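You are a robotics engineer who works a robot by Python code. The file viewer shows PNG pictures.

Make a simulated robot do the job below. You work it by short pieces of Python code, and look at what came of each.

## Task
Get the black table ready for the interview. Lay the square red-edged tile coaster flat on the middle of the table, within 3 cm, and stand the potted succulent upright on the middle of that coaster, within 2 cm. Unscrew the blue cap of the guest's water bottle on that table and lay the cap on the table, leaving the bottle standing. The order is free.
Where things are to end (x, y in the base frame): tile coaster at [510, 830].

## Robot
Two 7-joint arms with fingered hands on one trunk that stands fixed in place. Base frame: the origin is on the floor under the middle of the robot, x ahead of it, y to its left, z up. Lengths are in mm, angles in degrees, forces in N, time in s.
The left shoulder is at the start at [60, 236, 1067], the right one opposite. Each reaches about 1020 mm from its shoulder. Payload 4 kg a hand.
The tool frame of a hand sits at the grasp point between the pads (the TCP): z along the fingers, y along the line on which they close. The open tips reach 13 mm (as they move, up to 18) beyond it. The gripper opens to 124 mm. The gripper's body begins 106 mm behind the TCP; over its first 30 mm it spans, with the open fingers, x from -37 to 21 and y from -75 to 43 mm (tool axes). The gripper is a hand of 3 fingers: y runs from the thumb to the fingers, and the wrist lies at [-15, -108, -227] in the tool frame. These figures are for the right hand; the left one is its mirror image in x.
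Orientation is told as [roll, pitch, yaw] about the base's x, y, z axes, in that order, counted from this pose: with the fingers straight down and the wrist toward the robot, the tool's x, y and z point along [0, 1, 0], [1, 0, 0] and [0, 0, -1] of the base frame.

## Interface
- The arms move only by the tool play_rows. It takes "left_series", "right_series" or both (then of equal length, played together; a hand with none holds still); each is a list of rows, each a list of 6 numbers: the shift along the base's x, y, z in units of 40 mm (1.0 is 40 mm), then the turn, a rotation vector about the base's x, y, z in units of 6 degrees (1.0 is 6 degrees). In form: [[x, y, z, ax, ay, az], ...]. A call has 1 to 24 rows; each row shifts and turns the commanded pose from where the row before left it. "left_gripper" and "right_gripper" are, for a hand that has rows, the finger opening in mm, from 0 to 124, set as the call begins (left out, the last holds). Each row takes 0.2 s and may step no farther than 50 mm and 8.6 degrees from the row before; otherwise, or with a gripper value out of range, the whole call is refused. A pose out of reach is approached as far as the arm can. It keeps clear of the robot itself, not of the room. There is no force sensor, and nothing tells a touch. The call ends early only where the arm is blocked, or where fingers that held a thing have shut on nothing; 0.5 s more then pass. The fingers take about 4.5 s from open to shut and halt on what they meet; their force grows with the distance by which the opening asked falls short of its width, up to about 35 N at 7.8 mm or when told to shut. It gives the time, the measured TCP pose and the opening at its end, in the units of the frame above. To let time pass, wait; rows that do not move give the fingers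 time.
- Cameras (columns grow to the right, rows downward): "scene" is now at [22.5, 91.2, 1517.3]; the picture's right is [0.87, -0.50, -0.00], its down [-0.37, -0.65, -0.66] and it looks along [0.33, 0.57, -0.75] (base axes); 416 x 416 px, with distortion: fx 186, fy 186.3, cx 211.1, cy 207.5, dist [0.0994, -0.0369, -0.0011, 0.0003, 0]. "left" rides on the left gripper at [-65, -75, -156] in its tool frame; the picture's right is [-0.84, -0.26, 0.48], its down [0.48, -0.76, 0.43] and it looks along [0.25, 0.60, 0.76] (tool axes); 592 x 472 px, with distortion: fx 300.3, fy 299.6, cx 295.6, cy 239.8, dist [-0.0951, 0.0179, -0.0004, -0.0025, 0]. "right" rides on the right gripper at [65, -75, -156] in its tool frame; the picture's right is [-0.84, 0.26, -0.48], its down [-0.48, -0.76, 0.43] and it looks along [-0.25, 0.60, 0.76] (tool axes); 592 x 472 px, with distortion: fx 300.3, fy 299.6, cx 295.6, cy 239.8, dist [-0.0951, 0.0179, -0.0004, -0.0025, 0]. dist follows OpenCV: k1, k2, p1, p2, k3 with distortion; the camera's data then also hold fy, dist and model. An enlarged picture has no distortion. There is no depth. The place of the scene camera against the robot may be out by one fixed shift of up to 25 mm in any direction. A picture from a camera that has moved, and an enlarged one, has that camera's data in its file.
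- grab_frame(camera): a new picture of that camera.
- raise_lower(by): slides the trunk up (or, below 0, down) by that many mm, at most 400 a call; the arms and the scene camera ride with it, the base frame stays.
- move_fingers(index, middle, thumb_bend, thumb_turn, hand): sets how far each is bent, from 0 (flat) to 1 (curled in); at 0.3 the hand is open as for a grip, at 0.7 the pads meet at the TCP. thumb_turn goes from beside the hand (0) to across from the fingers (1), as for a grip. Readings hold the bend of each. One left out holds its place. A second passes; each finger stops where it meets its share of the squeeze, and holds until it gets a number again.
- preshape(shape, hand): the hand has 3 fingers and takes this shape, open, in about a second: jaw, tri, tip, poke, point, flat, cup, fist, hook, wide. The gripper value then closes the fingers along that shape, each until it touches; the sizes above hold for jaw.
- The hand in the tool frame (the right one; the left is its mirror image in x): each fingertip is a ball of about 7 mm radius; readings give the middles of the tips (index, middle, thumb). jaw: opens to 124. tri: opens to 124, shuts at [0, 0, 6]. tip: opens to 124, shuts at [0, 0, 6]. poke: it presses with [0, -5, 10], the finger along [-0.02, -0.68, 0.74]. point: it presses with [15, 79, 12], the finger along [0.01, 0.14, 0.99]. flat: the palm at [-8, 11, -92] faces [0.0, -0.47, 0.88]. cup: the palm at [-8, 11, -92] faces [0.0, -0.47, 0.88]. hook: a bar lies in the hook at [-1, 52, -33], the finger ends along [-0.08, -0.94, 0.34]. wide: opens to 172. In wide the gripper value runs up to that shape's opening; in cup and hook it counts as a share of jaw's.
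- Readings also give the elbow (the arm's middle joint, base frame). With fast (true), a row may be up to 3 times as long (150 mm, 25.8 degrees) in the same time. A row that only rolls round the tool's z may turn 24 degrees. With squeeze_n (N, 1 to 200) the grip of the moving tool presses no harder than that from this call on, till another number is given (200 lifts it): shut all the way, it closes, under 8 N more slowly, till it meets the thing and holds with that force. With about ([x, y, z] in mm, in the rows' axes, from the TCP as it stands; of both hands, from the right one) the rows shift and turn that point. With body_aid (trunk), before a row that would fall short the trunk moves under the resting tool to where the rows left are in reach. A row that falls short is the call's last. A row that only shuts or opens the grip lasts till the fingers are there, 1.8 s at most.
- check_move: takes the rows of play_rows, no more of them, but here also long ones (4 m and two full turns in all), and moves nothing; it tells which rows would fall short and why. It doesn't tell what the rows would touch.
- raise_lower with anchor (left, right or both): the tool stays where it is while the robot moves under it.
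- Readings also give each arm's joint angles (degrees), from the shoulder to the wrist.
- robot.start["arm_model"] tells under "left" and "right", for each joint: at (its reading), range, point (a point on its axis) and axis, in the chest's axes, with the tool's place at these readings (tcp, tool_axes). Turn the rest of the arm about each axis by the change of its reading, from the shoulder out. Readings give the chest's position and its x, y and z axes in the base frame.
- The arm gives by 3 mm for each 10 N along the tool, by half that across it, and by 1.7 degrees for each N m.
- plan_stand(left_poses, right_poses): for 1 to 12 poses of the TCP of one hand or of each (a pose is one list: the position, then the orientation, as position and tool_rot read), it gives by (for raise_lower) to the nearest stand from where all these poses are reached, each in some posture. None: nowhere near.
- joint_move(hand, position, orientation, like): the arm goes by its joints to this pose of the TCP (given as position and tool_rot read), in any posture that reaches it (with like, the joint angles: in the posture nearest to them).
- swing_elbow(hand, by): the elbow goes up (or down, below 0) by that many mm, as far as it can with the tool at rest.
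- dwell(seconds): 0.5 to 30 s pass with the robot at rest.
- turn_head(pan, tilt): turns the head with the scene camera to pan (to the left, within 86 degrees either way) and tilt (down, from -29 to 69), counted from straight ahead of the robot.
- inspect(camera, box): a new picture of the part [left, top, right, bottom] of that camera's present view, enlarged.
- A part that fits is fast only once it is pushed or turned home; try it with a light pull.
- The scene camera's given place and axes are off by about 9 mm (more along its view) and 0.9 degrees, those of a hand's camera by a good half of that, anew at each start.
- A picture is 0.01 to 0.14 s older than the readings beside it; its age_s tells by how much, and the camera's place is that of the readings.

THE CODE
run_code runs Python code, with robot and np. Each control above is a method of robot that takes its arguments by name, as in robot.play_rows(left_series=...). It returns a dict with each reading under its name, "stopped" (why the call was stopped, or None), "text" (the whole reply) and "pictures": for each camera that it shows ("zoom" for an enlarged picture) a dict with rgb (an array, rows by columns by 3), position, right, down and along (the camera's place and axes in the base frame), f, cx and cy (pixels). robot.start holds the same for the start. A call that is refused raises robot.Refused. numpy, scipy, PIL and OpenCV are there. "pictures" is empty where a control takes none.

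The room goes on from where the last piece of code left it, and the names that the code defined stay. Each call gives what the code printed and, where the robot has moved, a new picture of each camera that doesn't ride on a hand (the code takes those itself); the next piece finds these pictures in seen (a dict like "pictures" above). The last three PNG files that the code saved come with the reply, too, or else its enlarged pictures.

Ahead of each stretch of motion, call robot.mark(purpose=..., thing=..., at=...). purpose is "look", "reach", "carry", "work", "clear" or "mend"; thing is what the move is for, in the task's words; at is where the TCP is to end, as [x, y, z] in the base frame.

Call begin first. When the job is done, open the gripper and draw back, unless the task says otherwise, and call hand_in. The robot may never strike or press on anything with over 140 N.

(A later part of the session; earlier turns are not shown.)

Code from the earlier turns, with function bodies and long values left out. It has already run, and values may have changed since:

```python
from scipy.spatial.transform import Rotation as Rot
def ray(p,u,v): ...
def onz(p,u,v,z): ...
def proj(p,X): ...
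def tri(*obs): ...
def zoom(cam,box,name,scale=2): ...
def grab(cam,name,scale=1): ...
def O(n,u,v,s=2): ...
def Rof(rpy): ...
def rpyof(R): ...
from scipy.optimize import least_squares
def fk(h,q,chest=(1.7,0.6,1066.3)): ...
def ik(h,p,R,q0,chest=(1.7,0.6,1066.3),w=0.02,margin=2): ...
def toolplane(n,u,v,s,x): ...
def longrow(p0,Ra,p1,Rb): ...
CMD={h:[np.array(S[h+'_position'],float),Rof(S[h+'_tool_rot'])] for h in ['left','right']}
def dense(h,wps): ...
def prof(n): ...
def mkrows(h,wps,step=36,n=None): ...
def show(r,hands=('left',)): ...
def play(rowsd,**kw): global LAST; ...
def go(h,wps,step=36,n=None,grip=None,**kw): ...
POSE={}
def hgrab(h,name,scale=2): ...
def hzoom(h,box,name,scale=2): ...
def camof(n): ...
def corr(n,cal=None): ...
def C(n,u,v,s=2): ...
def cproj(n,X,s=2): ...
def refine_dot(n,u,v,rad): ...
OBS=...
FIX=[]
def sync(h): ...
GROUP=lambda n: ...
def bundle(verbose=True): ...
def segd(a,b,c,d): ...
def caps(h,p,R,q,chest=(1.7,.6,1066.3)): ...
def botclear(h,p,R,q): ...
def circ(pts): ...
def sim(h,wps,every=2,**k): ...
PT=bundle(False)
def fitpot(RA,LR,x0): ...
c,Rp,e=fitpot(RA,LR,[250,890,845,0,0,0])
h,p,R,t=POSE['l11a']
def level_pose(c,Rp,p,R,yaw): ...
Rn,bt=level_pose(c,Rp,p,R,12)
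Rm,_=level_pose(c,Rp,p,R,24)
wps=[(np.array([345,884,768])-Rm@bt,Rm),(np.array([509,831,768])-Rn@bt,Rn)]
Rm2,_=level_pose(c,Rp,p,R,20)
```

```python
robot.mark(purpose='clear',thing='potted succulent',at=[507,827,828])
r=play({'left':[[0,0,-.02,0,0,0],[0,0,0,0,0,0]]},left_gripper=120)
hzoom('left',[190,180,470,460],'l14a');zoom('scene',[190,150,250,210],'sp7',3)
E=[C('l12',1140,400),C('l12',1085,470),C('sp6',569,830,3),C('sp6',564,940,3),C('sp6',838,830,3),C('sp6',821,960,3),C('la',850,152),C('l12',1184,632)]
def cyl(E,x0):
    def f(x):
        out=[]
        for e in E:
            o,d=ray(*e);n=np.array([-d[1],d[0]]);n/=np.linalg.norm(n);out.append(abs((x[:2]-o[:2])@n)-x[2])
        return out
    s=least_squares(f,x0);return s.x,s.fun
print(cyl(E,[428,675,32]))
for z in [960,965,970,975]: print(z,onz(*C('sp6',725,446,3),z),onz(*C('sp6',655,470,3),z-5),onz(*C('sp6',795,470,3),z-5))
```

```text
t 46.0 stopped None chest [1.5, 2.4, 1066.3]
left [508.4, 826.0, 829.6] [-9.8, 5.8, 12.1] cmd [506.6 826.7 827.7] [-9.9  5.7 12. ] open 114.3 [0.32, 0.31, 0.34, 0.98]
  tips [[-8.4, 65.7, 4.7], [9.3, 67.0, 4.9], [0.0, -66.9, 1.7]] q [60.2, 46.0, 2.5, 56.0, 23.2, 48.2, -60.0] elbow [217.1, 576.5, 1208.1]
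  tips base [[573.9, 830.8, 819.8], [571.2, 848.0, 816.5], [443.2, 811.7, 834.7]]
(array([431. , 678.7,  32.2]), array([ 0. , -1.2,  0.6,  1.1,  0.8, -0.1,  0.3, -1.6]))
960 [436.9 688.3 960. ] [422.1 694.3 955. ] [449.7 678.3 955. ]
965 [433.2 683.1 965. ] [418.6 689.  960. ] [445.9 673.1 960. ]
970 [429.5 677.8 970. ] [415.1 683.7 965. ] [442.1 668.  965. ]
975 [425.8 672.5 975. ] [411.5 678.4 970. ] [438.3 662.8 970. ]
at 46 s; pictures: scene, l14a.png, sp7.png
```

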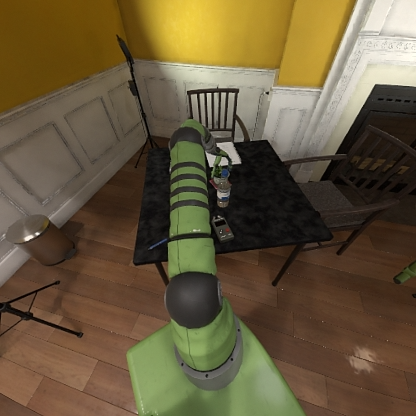

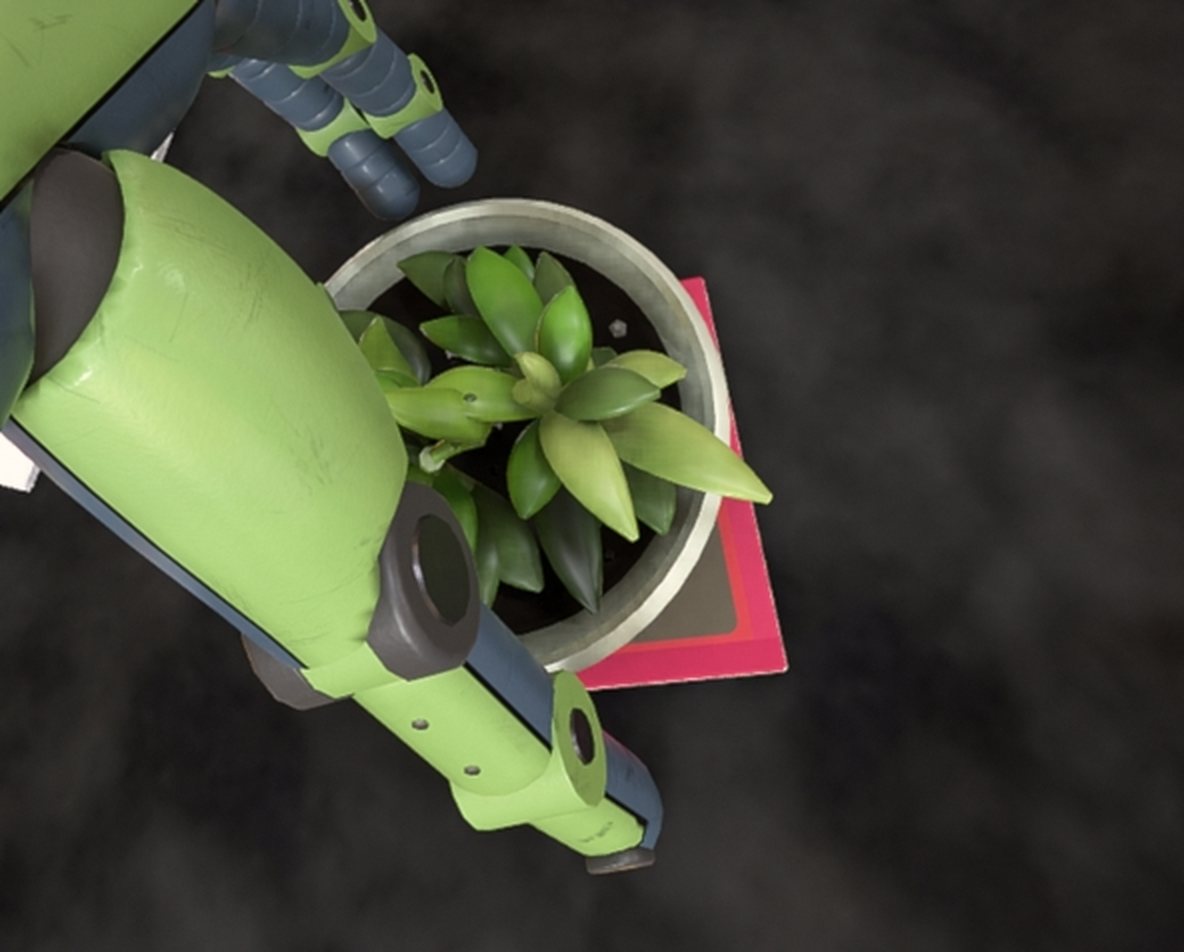

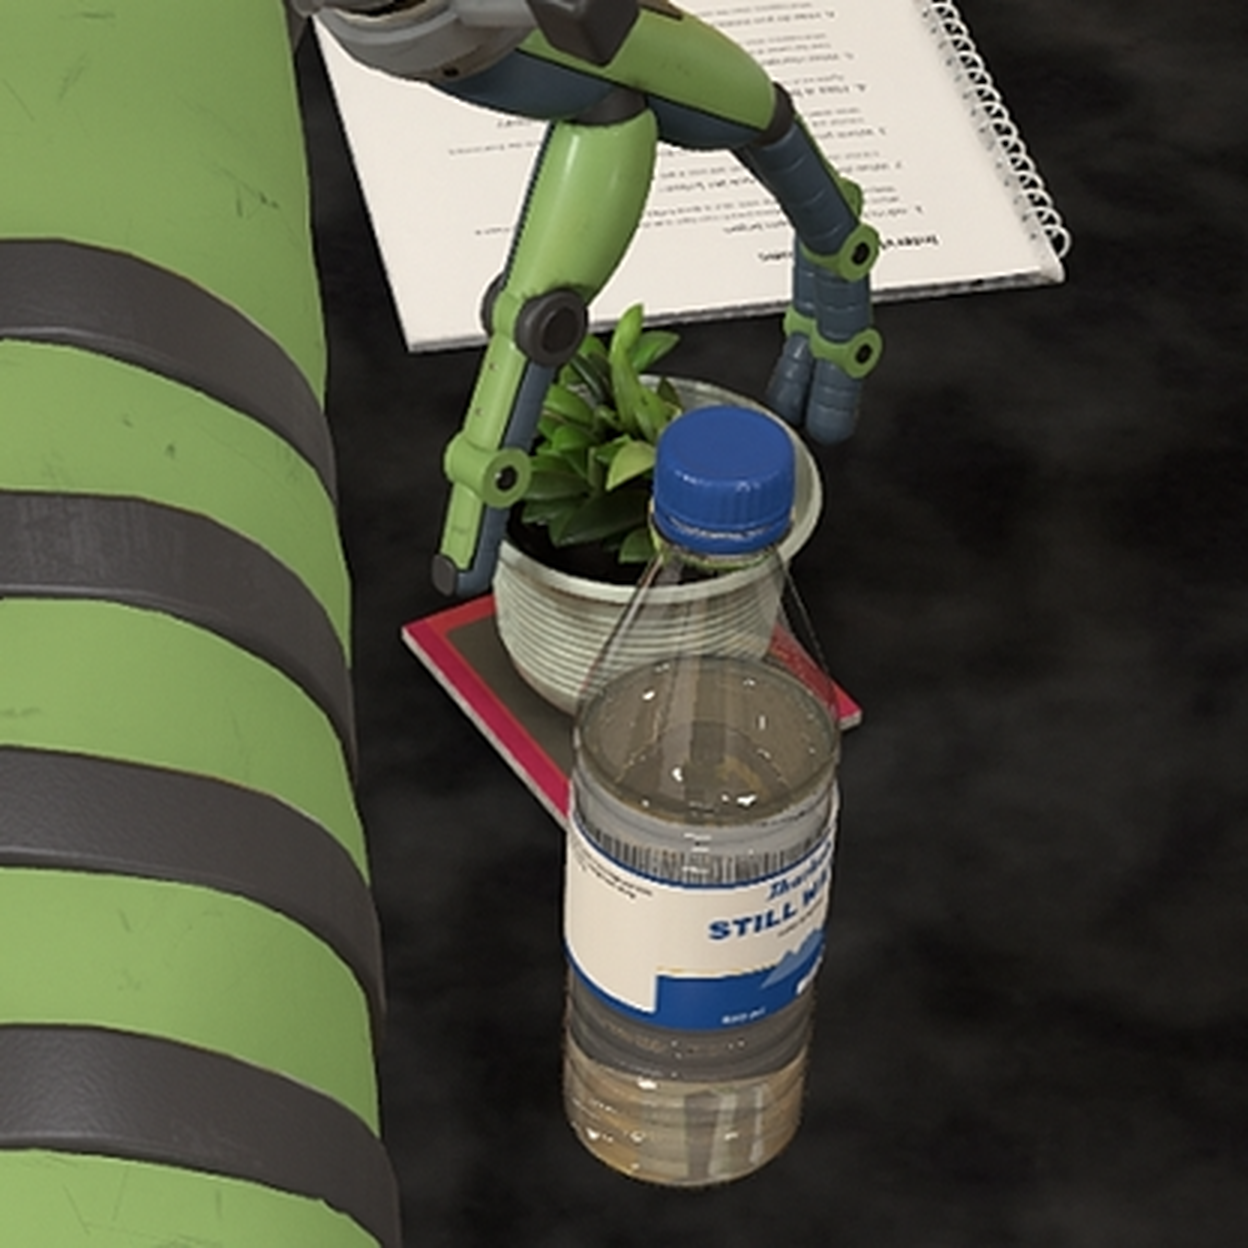

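```python
BOT=np.array([430.5,678.5])
def lrows(h,wps):
    p,R=CMD[h];out=[]
    for w in wps:
        p1=np.array(w[0],float);R1=Rof(w[1]);out.append([float(x) for x in longrow(p,R,p1,R1)]);p,R=p1,R1
    return out
for y in [684,690,696]:
  for rpy in [(82,0,0),(82,0,5),(78,0,0),(78,0,5)]:
    rw=[([470,430,930],rpy),([432,580,875],rpy),([430,y,862],rpy)]
    print(y,rpy,robot.check_move(right_series=lrows('right',rw))['text'].split('\n')[0][:300])
for y0 in [-60,-90,-120]:
    lw=[([500,825,930],[-5,3,5]),([460,760,1020],[0,0,y0/2]),([430,678,1020],[0,0,y0]),([430,678,968],[0,0,y0])]+[([430,678,968],[0,0,a]) for a in range(y0+30,241,30)]
    rpy=(80,0,0)
    rw=[([500,200,1030],[35,0,0]),([470,430,930],rpy),([432,580,875],rpy),([430,684,862],rpy)];rw+=[rw[-1]]*(len(lw)-4)
    print(y0,len(lw),robot.check_move(left_series=lrows('left',lw),right_series=lrows('right',rw))['text'])
```

```text
684 (82, 0, 0) every row is in reach
684 (82, 0, 5) every row is in reach
684 (78, 0, 0) every row is in reach
684 (78, 0, 5) every row is in reach
690 (82, 0, 0) every row is in reach
690 (82, 0, 5) every row is in reach
690 (78, 0, 0) every row is in reach
690 (78, 0, 5) every row is in reach
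696 (82, 0, 0) every row is in reach
696 (82, 0, 5) every row is in reach
696 (78, 0, 0) every row is in reach
696 (78, 0, 5) every row is in reach
-60 14 every row is in reach
left fingertips at the last pose, as now bent (base frame): [[391.0, 624.0, 964.0], [405.0, 615.0, 964.0], [464.0, 736.0, 967.0]]
right fingertips at the last pose, as now bent (base frame): [[498.0, 690.0, 870.0], [498.0, 687.0, 853.0], [360.0, 686.0, 862.0]]
-90 15 left hand would fall short: row 3 (row 3: the arm would meet the other arm; short by 52.0 mm and 26.0 degrees; another posture of the arm reaches the last pose; with body_aid the robot looks for a place from which the rows are in reach)
left fingertips at the last pose, as now bent (base frame): [[391.0, 624.0, 964.0], [405.0, 615.0, 964.0], [464.0, 735.0, 967.0]]
right fingertips at the last pose, as now bent (base frame): [[498.0, 690.0, 870.0], [498.0, 687.0, 853.0], [360.0, 686.0, 862.0]]
-120 16 left hand would fall short: row 3 (row 3: the arm would meet the other arm; short by 58.0 mm and 40.0 degrees; another posture of the arm reaches the last pose; with body_aid the robot looks for a place from which the rows are in reach)
left fingertips at the last pose, as now bent (base frame): [[391.0, 624.0, 964.0], [405.0, 615.0, 964.0], [464.0, 736.0, 967.0]]
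right fingertips at the last pose, as now bent (base frame): [[498.0, 690.0, 870.0], [498.0, 687.0, 853.0], [360.0, 686.0, 862.0]]
at 46 s; pictures: scene
```

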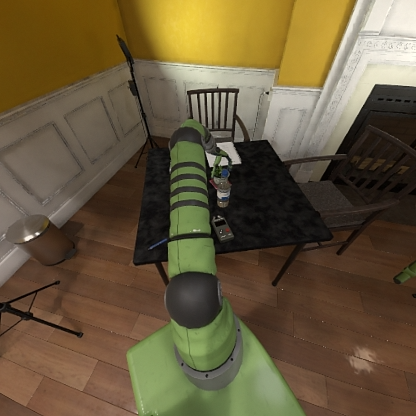

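```python
rpy=(80,0,0)
for y0 in [-75,-90,-105,-120]:
    lw=[([500,825,930],[-5,3,0]),([460,750,1010],[0,0,y0*.5]),([430,678,1005],[0,0,y0*.9]),([430,678,968],[0,0,y0])]+[([430,678,968],[0,0,a]) for a in list(range(y0+30,241,30))+[255]]
    print(y0,'alone',robot.check_move(left_series=lrows('left',lw))['text'].split('\n')[0])
    rw=[([510,130,1060],[20,0,0]),([500,200,1030],[35,0,0]),([470,430,930],rpy),([430,684,862],rpy)];rw+=[rw[-1]]*(len(lw)-4)
    print(y0,len(lw),robot.check_move(left_series=lrows('left',lw),right_series=lrows('right',rw))['text'].split('\n')[0])
```

```text
-75 alone left hand would fall short: row 15 (row 15: joint 6, 7 at its end (1 is at the shoulder); short by 1.0 mm and 5.0 degrees; another posture of the arm reaches the last pose; with body_aid the robot looks for a place from which the rows are in reach)
-75 15 left hand would fall short: row 15 (row 15: joint 6, 7 at its end (1 is at the shoulder); short by 2.0 mm and 4.0 degrees; another posture of the arm reaches the last pose; with body_aid the robot looks for a place from which the rows are in reach)
-90 alone left hand would fall short: row 16 (row 16: joint 6, 7 at its end (1 is at the shoulder); short by 2.0 mm and 4.0 degrees; another posture of the arm reaches the last pose; with body_aid the robot looks for a place from which the rows are in reach)
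-90 16 left hand would fall short: row 16 (row 16: joint 6, 7 at its end (1 is at the shoulder); short by 2.0 mm and 4.0 degrees; another posture of the arm reaches the last pose; with body_aid the robot looks for a place from which the rows are in reach)
-105 alone left hand would fall short: row 16 (row 16: joint 6, 7 at its end (1 is at the shoulder); short by 2.0 mm and 4.0 degrees; another posture of the arm reaches the last pose; with body_aid the robot looks for a place from which the rows are in reach)
-105 16 left hand would fall short: row 16 (row 16: joint 6, 7 at its end (1 is at the shoulder); short by 2.0 mm and 4.0 degrees; another posture of the arm reaches the last pose; with body_aid the robot looks for a place from which the rows are in reach)
-120 alone left hand would fall short: row 17 (row 17: joint 6, 7 at its end (1 is at the shoulder); short by 2.0 mm and 4.0 degrees; another posture of the arm reaches the last pose; with body_aid the robot looks for a place from which the rows are in reach)
-120 17 left hand would fall short: row 17 (row 17: joint 6, 7 at its end (1 is at the shoulder); short by 1.0 mm and 5.0 degrees; another posture of the arm reaches the last pose; with body_aid the robot looks for a place from which the rows are in reach)
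at 46 s; pictures: scene
```

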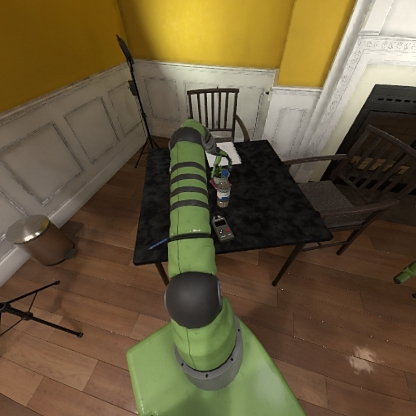

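```python
robot.mark(purpose='clear',thing='potted succulent',at=[508,829,915])
r=go('left',[([509,830,915],[-6,3,5])],step=30)
lw=[([487,797,1000],[0,0,-35]),([430.5,679.5,1003],[0,0,-110])]
rw=[([478,380,935],[62,0,0]),([432,590,875],[82,0,0])]
sync('right')
lr,lp,lR=mkrows('left',lw,n=22);rr,rp,rR=mkrows('right',rw,n=22)
print(np.abs(np.linalg.norm(np.array(lr)[:,3:],axis=1)).max()*6,np.linalg.norm(np.array(rr)[:,:3],axis=1).max()*40)
for p,R in list(zip(lp,lR))[::2]: print(p,p+R@[0,60,12],p+R@[0,-60,12])
ck=robot.check_move(left_series=lr,right_series=rr)['text'];print(ck)
if ck.startswith('every'):
    robot.mark(purpose='reach',thing="water bottle and its blue cap",at=[430,679,968])
    r=play({'left':lr,'right':rr},left_gripper=58)
    hgrab('right','r1');hzoom('left',[220,220,420,400],'l15a');zoom('scene',[180,120,290,240],'s15',3)
```

```text
t 47.4 stopped None chest [1.5, 2.4, 1066.3]
left [510.7, 829.7, 915.7] [-6.2, 3.0, 5.2] cmd [509. 830. 915.] [-6.  3.  5.] open 114.3 [0.32, 0.31, 0.34, 0.98]
  tips [[-8.4, 65.7, 4.7], [9.3, 67.0, 4.9], [0.0, -66.9, 1.7]] q [59.9, 39.8, 4.2, 55.1, 21.5, 54.1, -64.2] elbow [206.5, 562.3, 1244.1]
  tips base [[576.6, 826.8, 908.5], [576.2, 844.4, 906.3], [444.1, 823.5, 917.5]]
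6.08897325076676 31.321806545343765
[509. 830. 915.] [568.2 833.9 899.9] [448.8 823.5 906.2]
[506.7 826.9 926.2] [566.1 826.3 911.7] [446.3 825.2 916.8]
[501.3 819.4 951.5] [559.9 808.3 938.1] [441.7 829.  941. ]
[494.7 809.8 977.6] [550.1 787.  965.1] [438.8 831.8 966.2]
[487.7 798.2 998.4] [537.5 764.7 986.4] [437.9 831.6 986.5]
[ 479.9  783.9 1012. ] [ 521.5  740.7 1000. ] [ 438.2  827.2 1000. ]
[ 471.4  767.2 1018.9] [ 502.9  716.2 1006.9] [ 439.8  818.2 1006.9]
[ 462.3  748.5 1020.4] [ 482.4  692.  1008.4] [ 442.2  805.  1008.4]
[ 452.8  728.2 1017.7] [ 460.5  668.7 1005.7] [ 445.1  787.7 1005.7]
[ 443.   706.9 1012.1] [ 438.   647.1 1000.1] [ 448.   766.7 1000.1]
[ 434.3  687.8 1005.8] [418.3 629.9 993.8] [450.2 745.6 993.8]
[ 430.5  679.5 1003. ] [410.  623.1 991. ] [451.  735.9 991. ]
every row is in reach
left fingertips at the last pose, as now bent (base frame): [[401.0, 620.0, 999.0], [417.0, 613.0, 999.0], [454.0, 742.0, 1002.0]]
right fingertips at the last pose, as now bent (base frame): [[499.0, 595.0, 882.0], [499.0, 592.0, 865.0], [361.0, 591.0, 874.0]]
t 53.3 stopped None chest [2.1, 3.7, 1068.1]
left [433.0, 679.9, 1004.6] [0.2, -0.1, -109.3] cmd [ 430.5  679.5 1003. ] [   0.    0. -110.] open 57.1 [0.52, 0.52, 0.52, 1.0]
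  tips [[-8.5, 35.9, 3.9], [8.2, 36.3, 3.8], [0.1, -36.2, 7.3]] q [57.2, 32.4, 18.7, 61.2, -5.9, 106.3, -147.7] elbow [203.9, 531.0, 1293.9]
  tips base [[413.1, 648.8, 1000.7], [428.8, 642.9, 1000.9], [445.1, 714.0, 997.2]]
right [430.6, 588.2, 874.9] [82.0, -0.1, -0.1] cmd [432. 590. 875.] [82.  0.  0.] open 123.9 [0.3, 0.3, 0.3, 0.98]
  tips [[8.2, 69.4, 4.8], [-9.1, 70.1, 5.2], [0.1, -68.8, 2.6]] q [-79.9, 93.3, -26.7, 70.6, 24.2, -41.8, 91.7] elbow [147.6, 145.1, 1145.3]
  tips base [[500.0, 594.0, 882.5], [500.7, 592.0, 865.3], [361.8, 590.9, 874.5]]
at 53 s; pictures: scene, r1.png, l15a.png, s15.png
```

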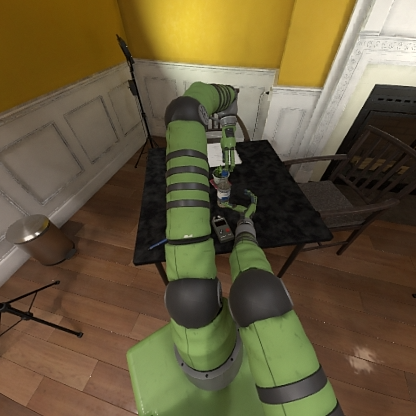

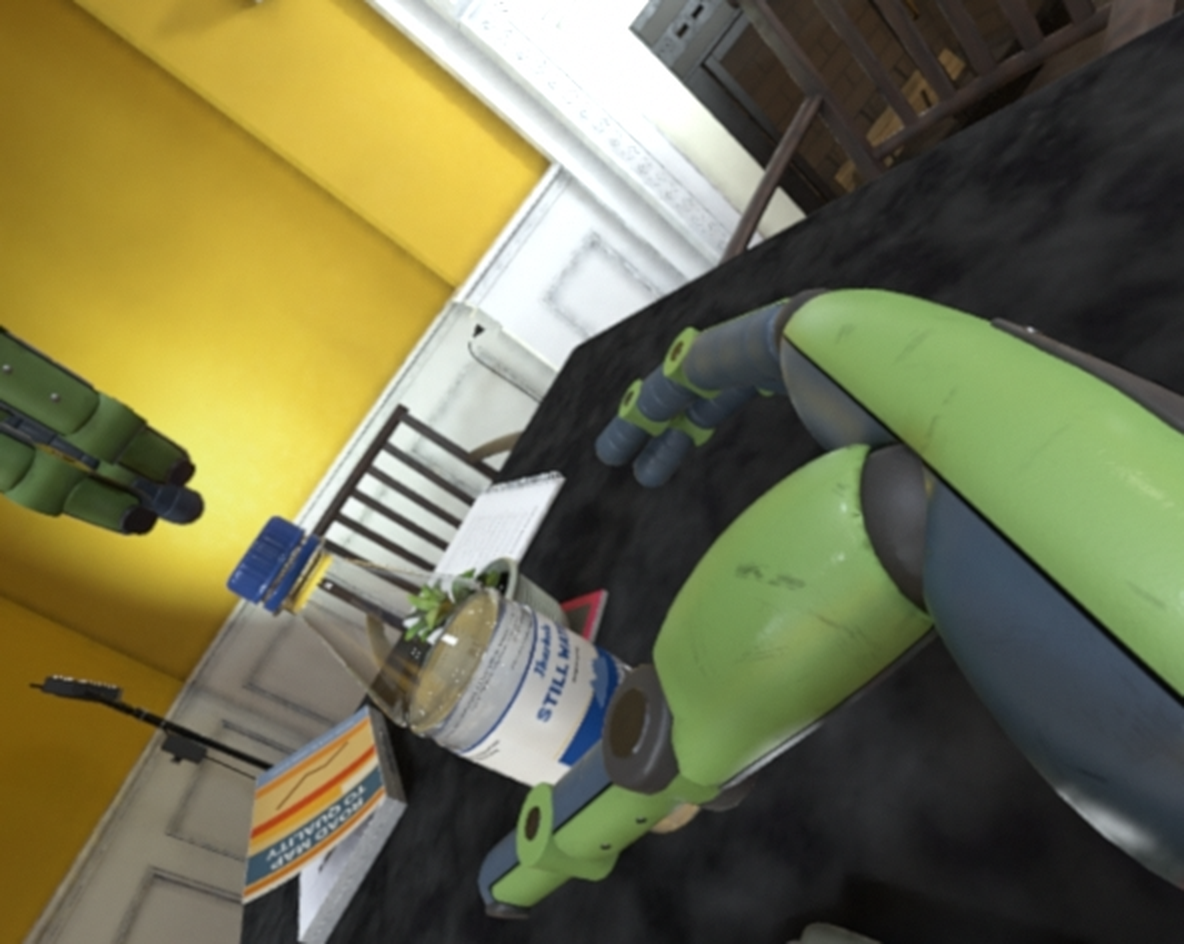

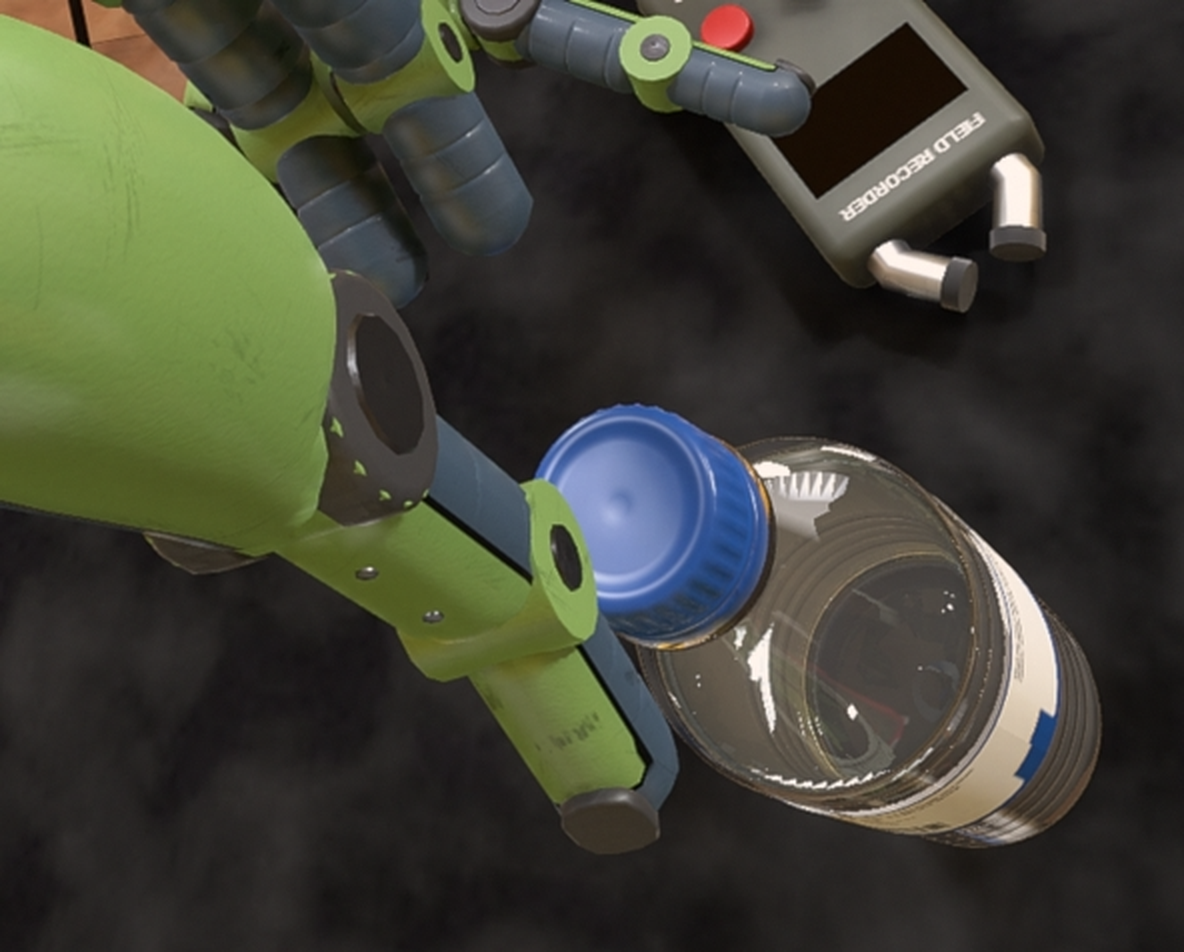

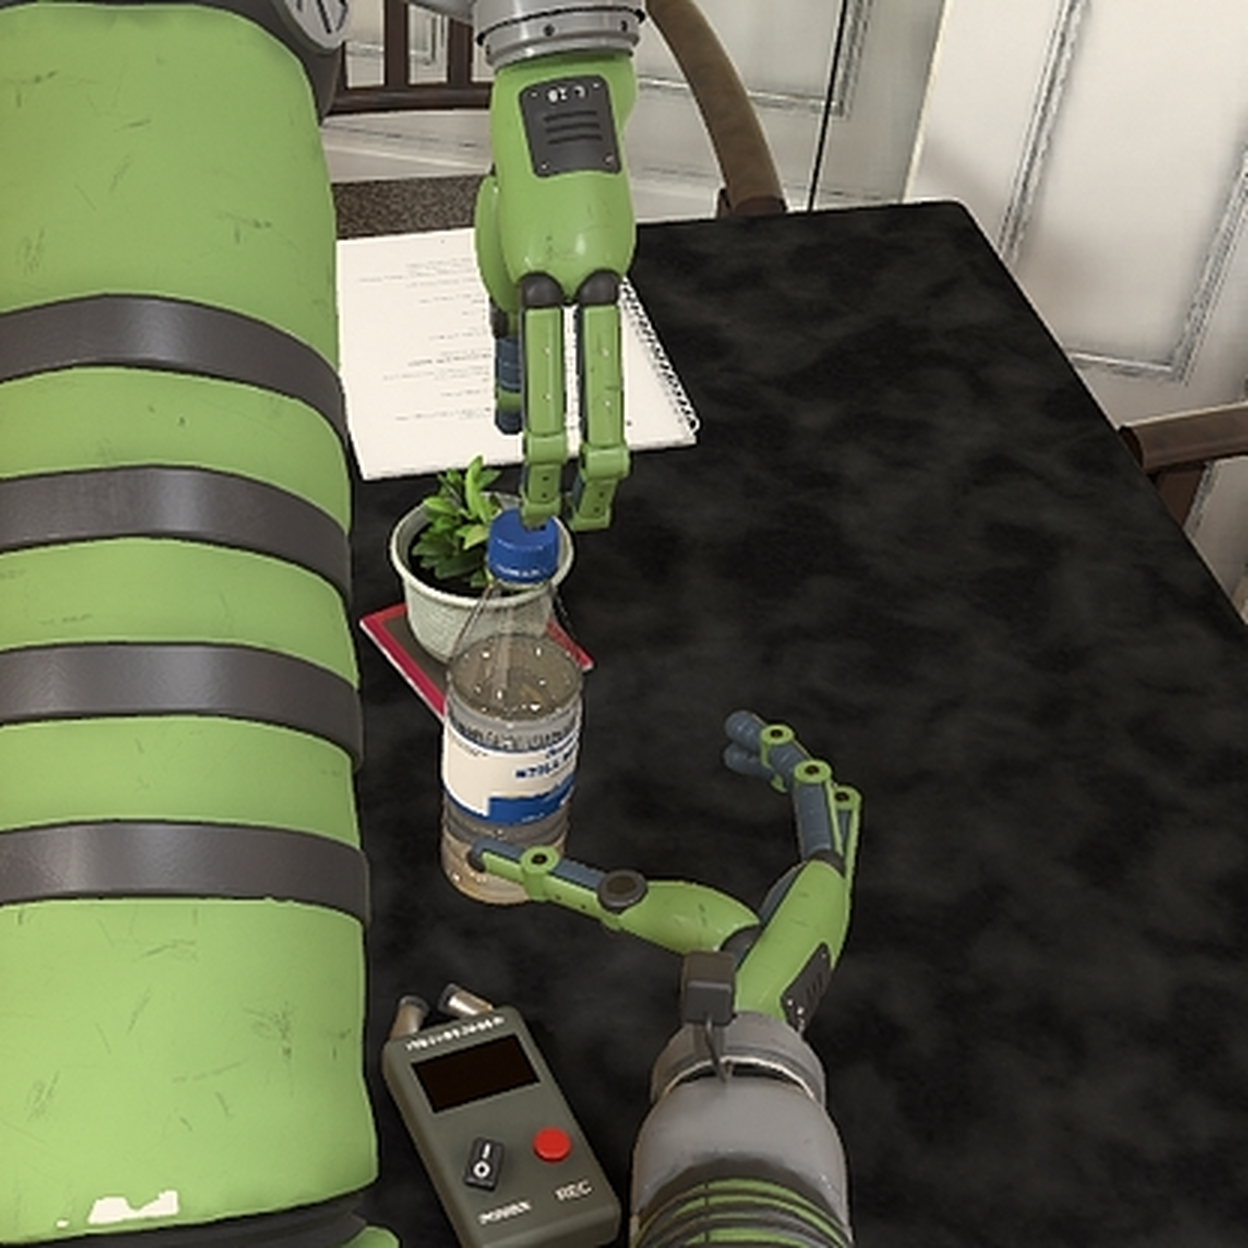

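```python
hzoom('right',[40,205,180,320],'r1a');hzoom('right',[280,170,380,255],'r1b');hzoom('right',[110,340,290,470],'r1c')
print(tri(C('l15a',619,503),C('sp6',725,446,3)))
for n in ['r1b','r1c']:
    h,p,R,t=POSE[n];print(n,cproj(n,p+t@R.T))
h,p,R,t=POSE['l15a'];print(cproj('r1a',p+t@R.T),cproj('l15a',p+t@R.T))
for k in ['r1','r2','r3','r4']: print(k,cproj('l15a',PT[k]))
```

```text
(array([429.5, 678.1, 969.7]), [np.float64(0.2533239293473798), np.float64(0.25332392934740805)])
r1b [[ 319.4  592.1]
 [ 527.6  713.5]
 [-273.4 3032.1]]
r1c [[1279.2 -694.7]
 [1393.1 -628.3]
 [ 954.9  640.5]]
[[201.9 410.5]
 [355.1 221.4]
 [466.5 389.8]] [[482.9 211.6]
 [381.1 265.1]
 [608.2 778.6]]
r1 [[967.   79.7]]
r2 [[815.7 191.8]]
r3 [[761.6 122.8]]
r4 [[906.4  14.8]]
at 53 s; pictures: r1a.png, r1b.png, r1c.png
```

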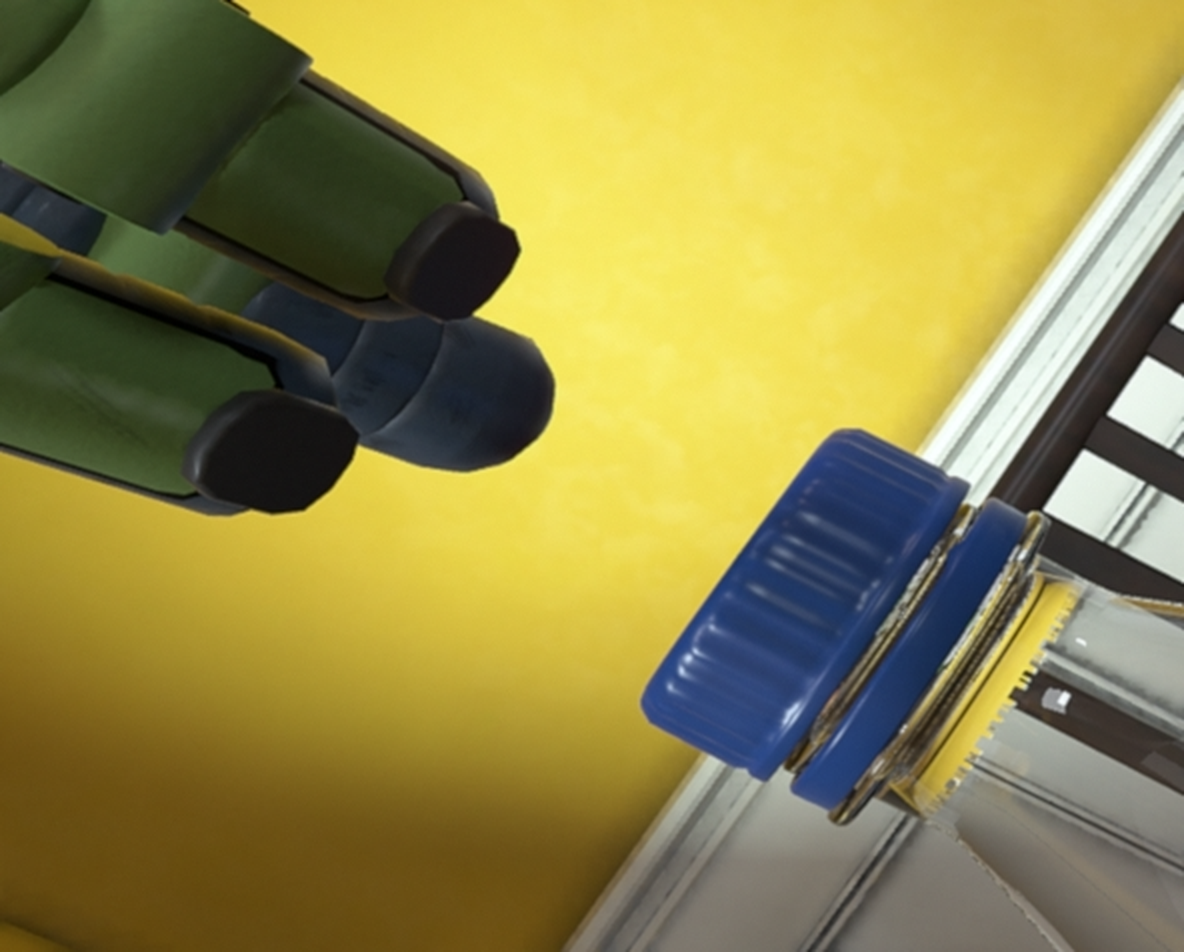

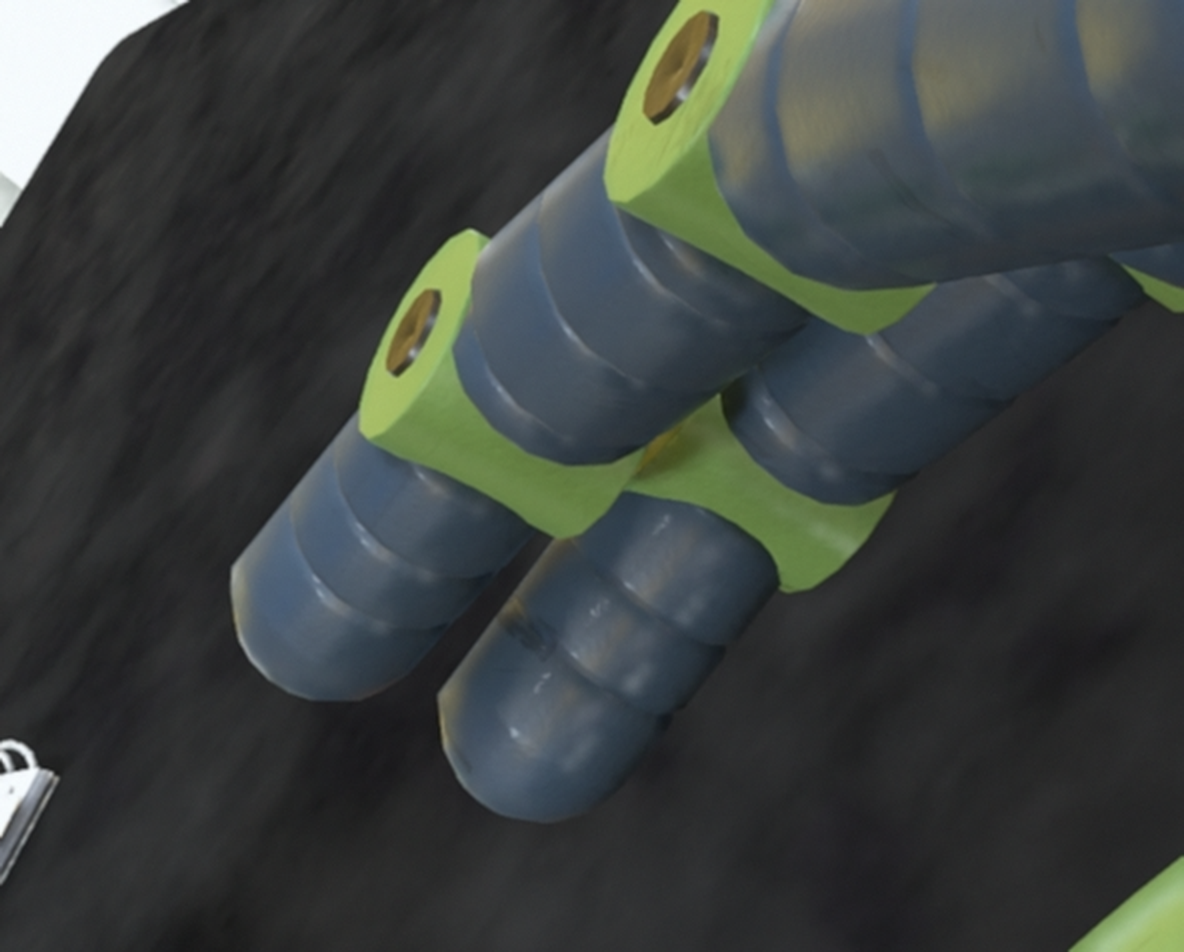

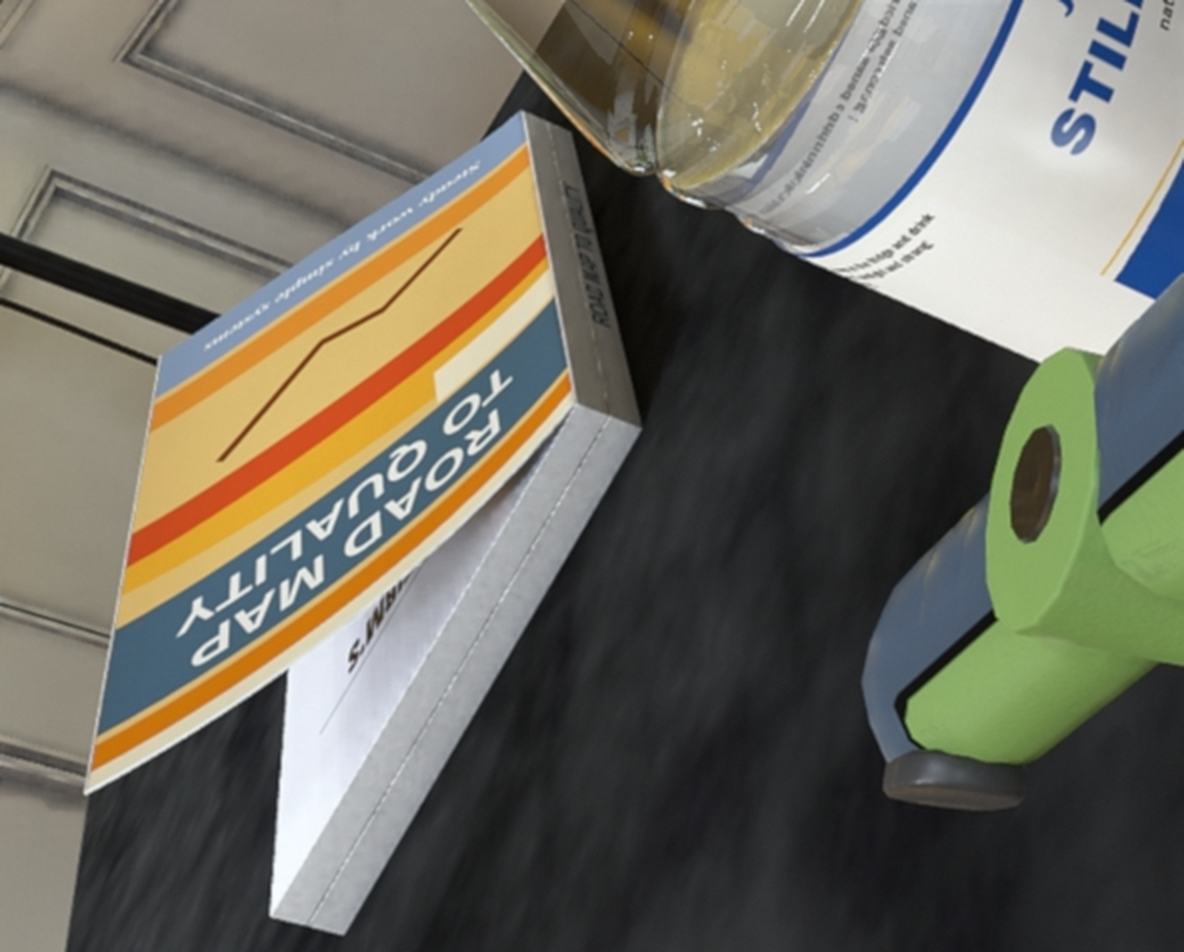

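```python
for n,i,u,v in [('r1b',0,335,598),('r1b',1,543,717),('r1c',2,948,690)]:
    h,p,R,t=POSE[n];FIX.append((n,p+R@t[i],u,v,1.2))
h,p,R,t=POSE['l15a'];FIX.append(('r1a',p+R@t[2],477,393,1.5))
OBS['bk0'].append(('r1c',344,935));OBS['bk1'].append(('r1c',271,916));OBS['bk2'].append(('r1c',641,428));OBS['nb2'].append(('r1b',44,768))
OBS['r1'].append(('l15a',967,89));OBS['r2'].append(('l15a',817,199));OBS['r4'].append(('l15a',907,23))
OBS['cap']=[('l15a',619,503),('sp6',725,446.0),('r1a',736,565)]
OBS['cap'][1]=('sp6',(725.5)*2/3-.5,446.5*2/3-.5)
PT=bundle(False);print(PT['cap'],tri(*[C(*o) for o in OBS['cap']]))
def onaxis(n,u,v,xy,s=2):
    o,d=ray(*C(n,u,v,s));t=((xy[:2]-o[:2])@d[:2])/(d[:2]@d[:2]);return o+d*t
for nm,u,v in [('top',736,565),('tl',641,712),('tr',848,425),('bl',765,780),('br',968,483),('ring l',800,795),('ring r',995,497),('flange',843,824)]: print(nm,onaxis('r1a',u,v,PT['cap']))
for nm,u,v in [('sh',650,175),('label top',810,258),('lab',1030,358)]: print(nm,onaxis('r1c',u,v,PT['cap']))
```

```text
cost 23.150469832298885 {'scene': [-2.67, 1.05, 14.97, 0.33, 0.12, 0.27], 'left': [-3.23, -1.31, -5.99, 0.08, 0.02, 0.13], 'right': [-0.85, -1.98, 1.66, -0.42, 0.04, 0.15]} [ 0.1  0.4  0.3 -0.1 -0.3 -0.4  0.8 -1.4 -0.1  0.2  0.2  0.5 -0.7  0.1 -0.1  0.   0.3  0.  -0.3 -0.  -0.2  1.3 -0.   0.3 -1.3  0.7  0.6]
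[429.9 677.1 966.3] (array([430.1, 677.1, 966.5]), [np.float64(0.5621819313349681), np.float64(0.5587333646484739), np.float64(0.7592271102634822)])
top [430.7 676.8 966.1]
tl [416.6 680.4 965.4]
tr [445.1 671.2 965.3]
bl [415.9 680.6 953.6]
br [445.6 671.  953.6]
ring l [416.  680.6 950.3]
ring r [445.7 670.9 950.9]
flange [415.4 680.7 945.8]
sh [400.5 682.4 883.1]
label top [399.2 682.5 859. ]
lab [398.8 682.5 823.4]
at 53 s; pictures: none, as the robot has not moved
```

```python
def tp(n,u,v,x):
    h,p,R,t=POSE[n];o,d=ray(*C(n,u,v));o=R.T@(o-p);d=R.T@d;return o+d*(x-o[0])/d[0]
for x in [-9,-10,-11]: print(x,'ip',tp('l15a',566,557,x),tp('l14a',582,735,x),'mcp',tp('l15a',386,384,x-6),'dip',tp('l15a',449,43,x-9))
print(tri(C('l15a',655,47),C('s15',540,859,3),C('r1c',1035,483)),POSE['r1c'][1])
BOT=np.array([430,677.5])
for pit in [-6,-10,-14]:
  for y0 in [-110,-90,-70]:
    lw=[([430,677.5,966],[0,pit,a]) for a in list(range(y0,251,20))]
    rw=[([425,685,850],[80,0,0])]*len(lw)
    t=robot.check_move(left_series=lrows('left',lw),right_series=lrows('right',rw))['text'].split('\n')[0]
    print(pit,y0,len(lw),t[:170])
```

```text
-9 ip [ -9.  -17.3  -8. ] [ -9.  -60.6 -27. ] mcp [-15.  -14.  -54.3] dip [-18.   49.2 -14.7]
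-10 ip [-10.  -18.3 -10.7] [-10.  -60.9 -29.4] mcp [-16.  -15.2 -56.4] dip [-19.   46.6 -17.8]
-11 ip [-11.  -19.4 -13.5] [-11.  -61.2 -31.9] mcp [-17.  -16.5 -58.6] dip [-20.   43.9 -20.9]
(array([371. , 566.2, 888.4]), [np.float64(0.7500733525324599), np.float64(0.37202790993681273), np.float64(0.7215071811298981)]) [430.6 588.2 874.9]
-6 -110 19 left hand would fall short: row 19 (row 19: joint 6, 7 at its end (1 is at the shoulder); short by 3.0 mm and 13.0 degrees; another posture of the arm reaches the last po
-6 -90 18 left hand would fall short: row 18 (row 18: joint 6, 7 at its end (1 is at the shoulder); short by 3.0 mm and 13.0 degrees; another posture of the arm reaches the last po
-6 -70 17 left hand would fall short: row 17 (row 17: joint 6, 7 at its end (1 is at the shoulder); short by 3.0 mm and 13.0 degrees; another posture of the arm reaches the last po
-10 -110 19 left hand would fall short: row 9, 18, 19 (row 9: joint 7 at its end (1 is at the shoulder); short by 0.0 mm and 12.0 degrees; another posture of the arm reaches the last
-10 -90 18 left hand would fall short: row 17, 18 (row 17: joint 5, 6 at its end (1 is at the shoulder); short by 2.0 mm and 20.0 degrees; another posture of the arm reaches the las
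-10 -70 17 left hand would fall short: row 16, 17 (row 16: joint 5, 6 at its end (1 is at the shoulder); short by 2.0 mm and 20.0 degrees; another posture of the arm reaches the las
-14 -110 19 left hand would fall short: row 1, 2, 9, 17, 18, 19 (row 1: joint 6 at its end (1 is at the shoulder); short by 13.0 mm and 5.0 degrees; the last pose is in reach with th
-14 -90 18 left hand would fall short: row 16, 17, 18 (row 16: joint 5, 6 at its end (1 is at the shoulder); short by 2.0 mm and 11.0 degrees; the last pose is in reach with the tru
-14 -70 17 left hand would fall short: row 15, 16, 17 (row 15: joint 5, 6 at its end (1 is at the shoulder); short by 2.0 mm and 11.0 degrees; the last pose is in reach with the tru
at 53 s; pictures: scene
```

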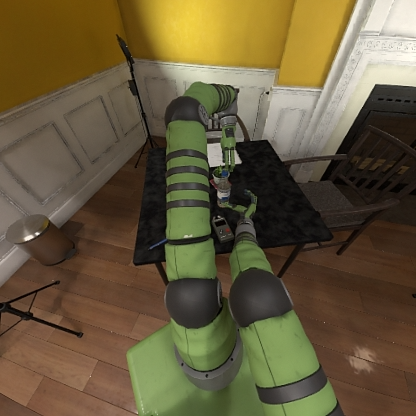

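```python
robot.mark(purpose='reach',thing='water bottle',at=[425,684,850])
r=go('right',[([426.5,685.5,850],[80,0,0])],step=24,grip=96)
hzoom('right',[140,170,400,440],'r2a');zoom('scene',[195,155,265,225],'s16',3)
```

```text
t 55.9 stopped None chest [1.6, 2.6, 1064.4]
right [424.9, 685.4, 850.1] [80.1, 0.0, -0.1] cmd [426.5 685.5 850. ] [80.  0.  0.] open 95.3 [0.39, 0.39, 0.37, 0.99]
  tips [[7.9, 54.8, 5.6], [-9.1, 54.6, 5.1], [1.0, -55.3, 4.1]] q [-73.9, 109.8, -25.2, 30.7, 50.4, -23.9, 60.0] elbow [176.1, 142.7, 1024.6]
  tips base [[479.7, 692.2, 856.9], [479.5, 688.8, 840.3], [369.6, 689.7, 850.4]]
at 56 s; pictures: scene, r2a.png, s16.png
```

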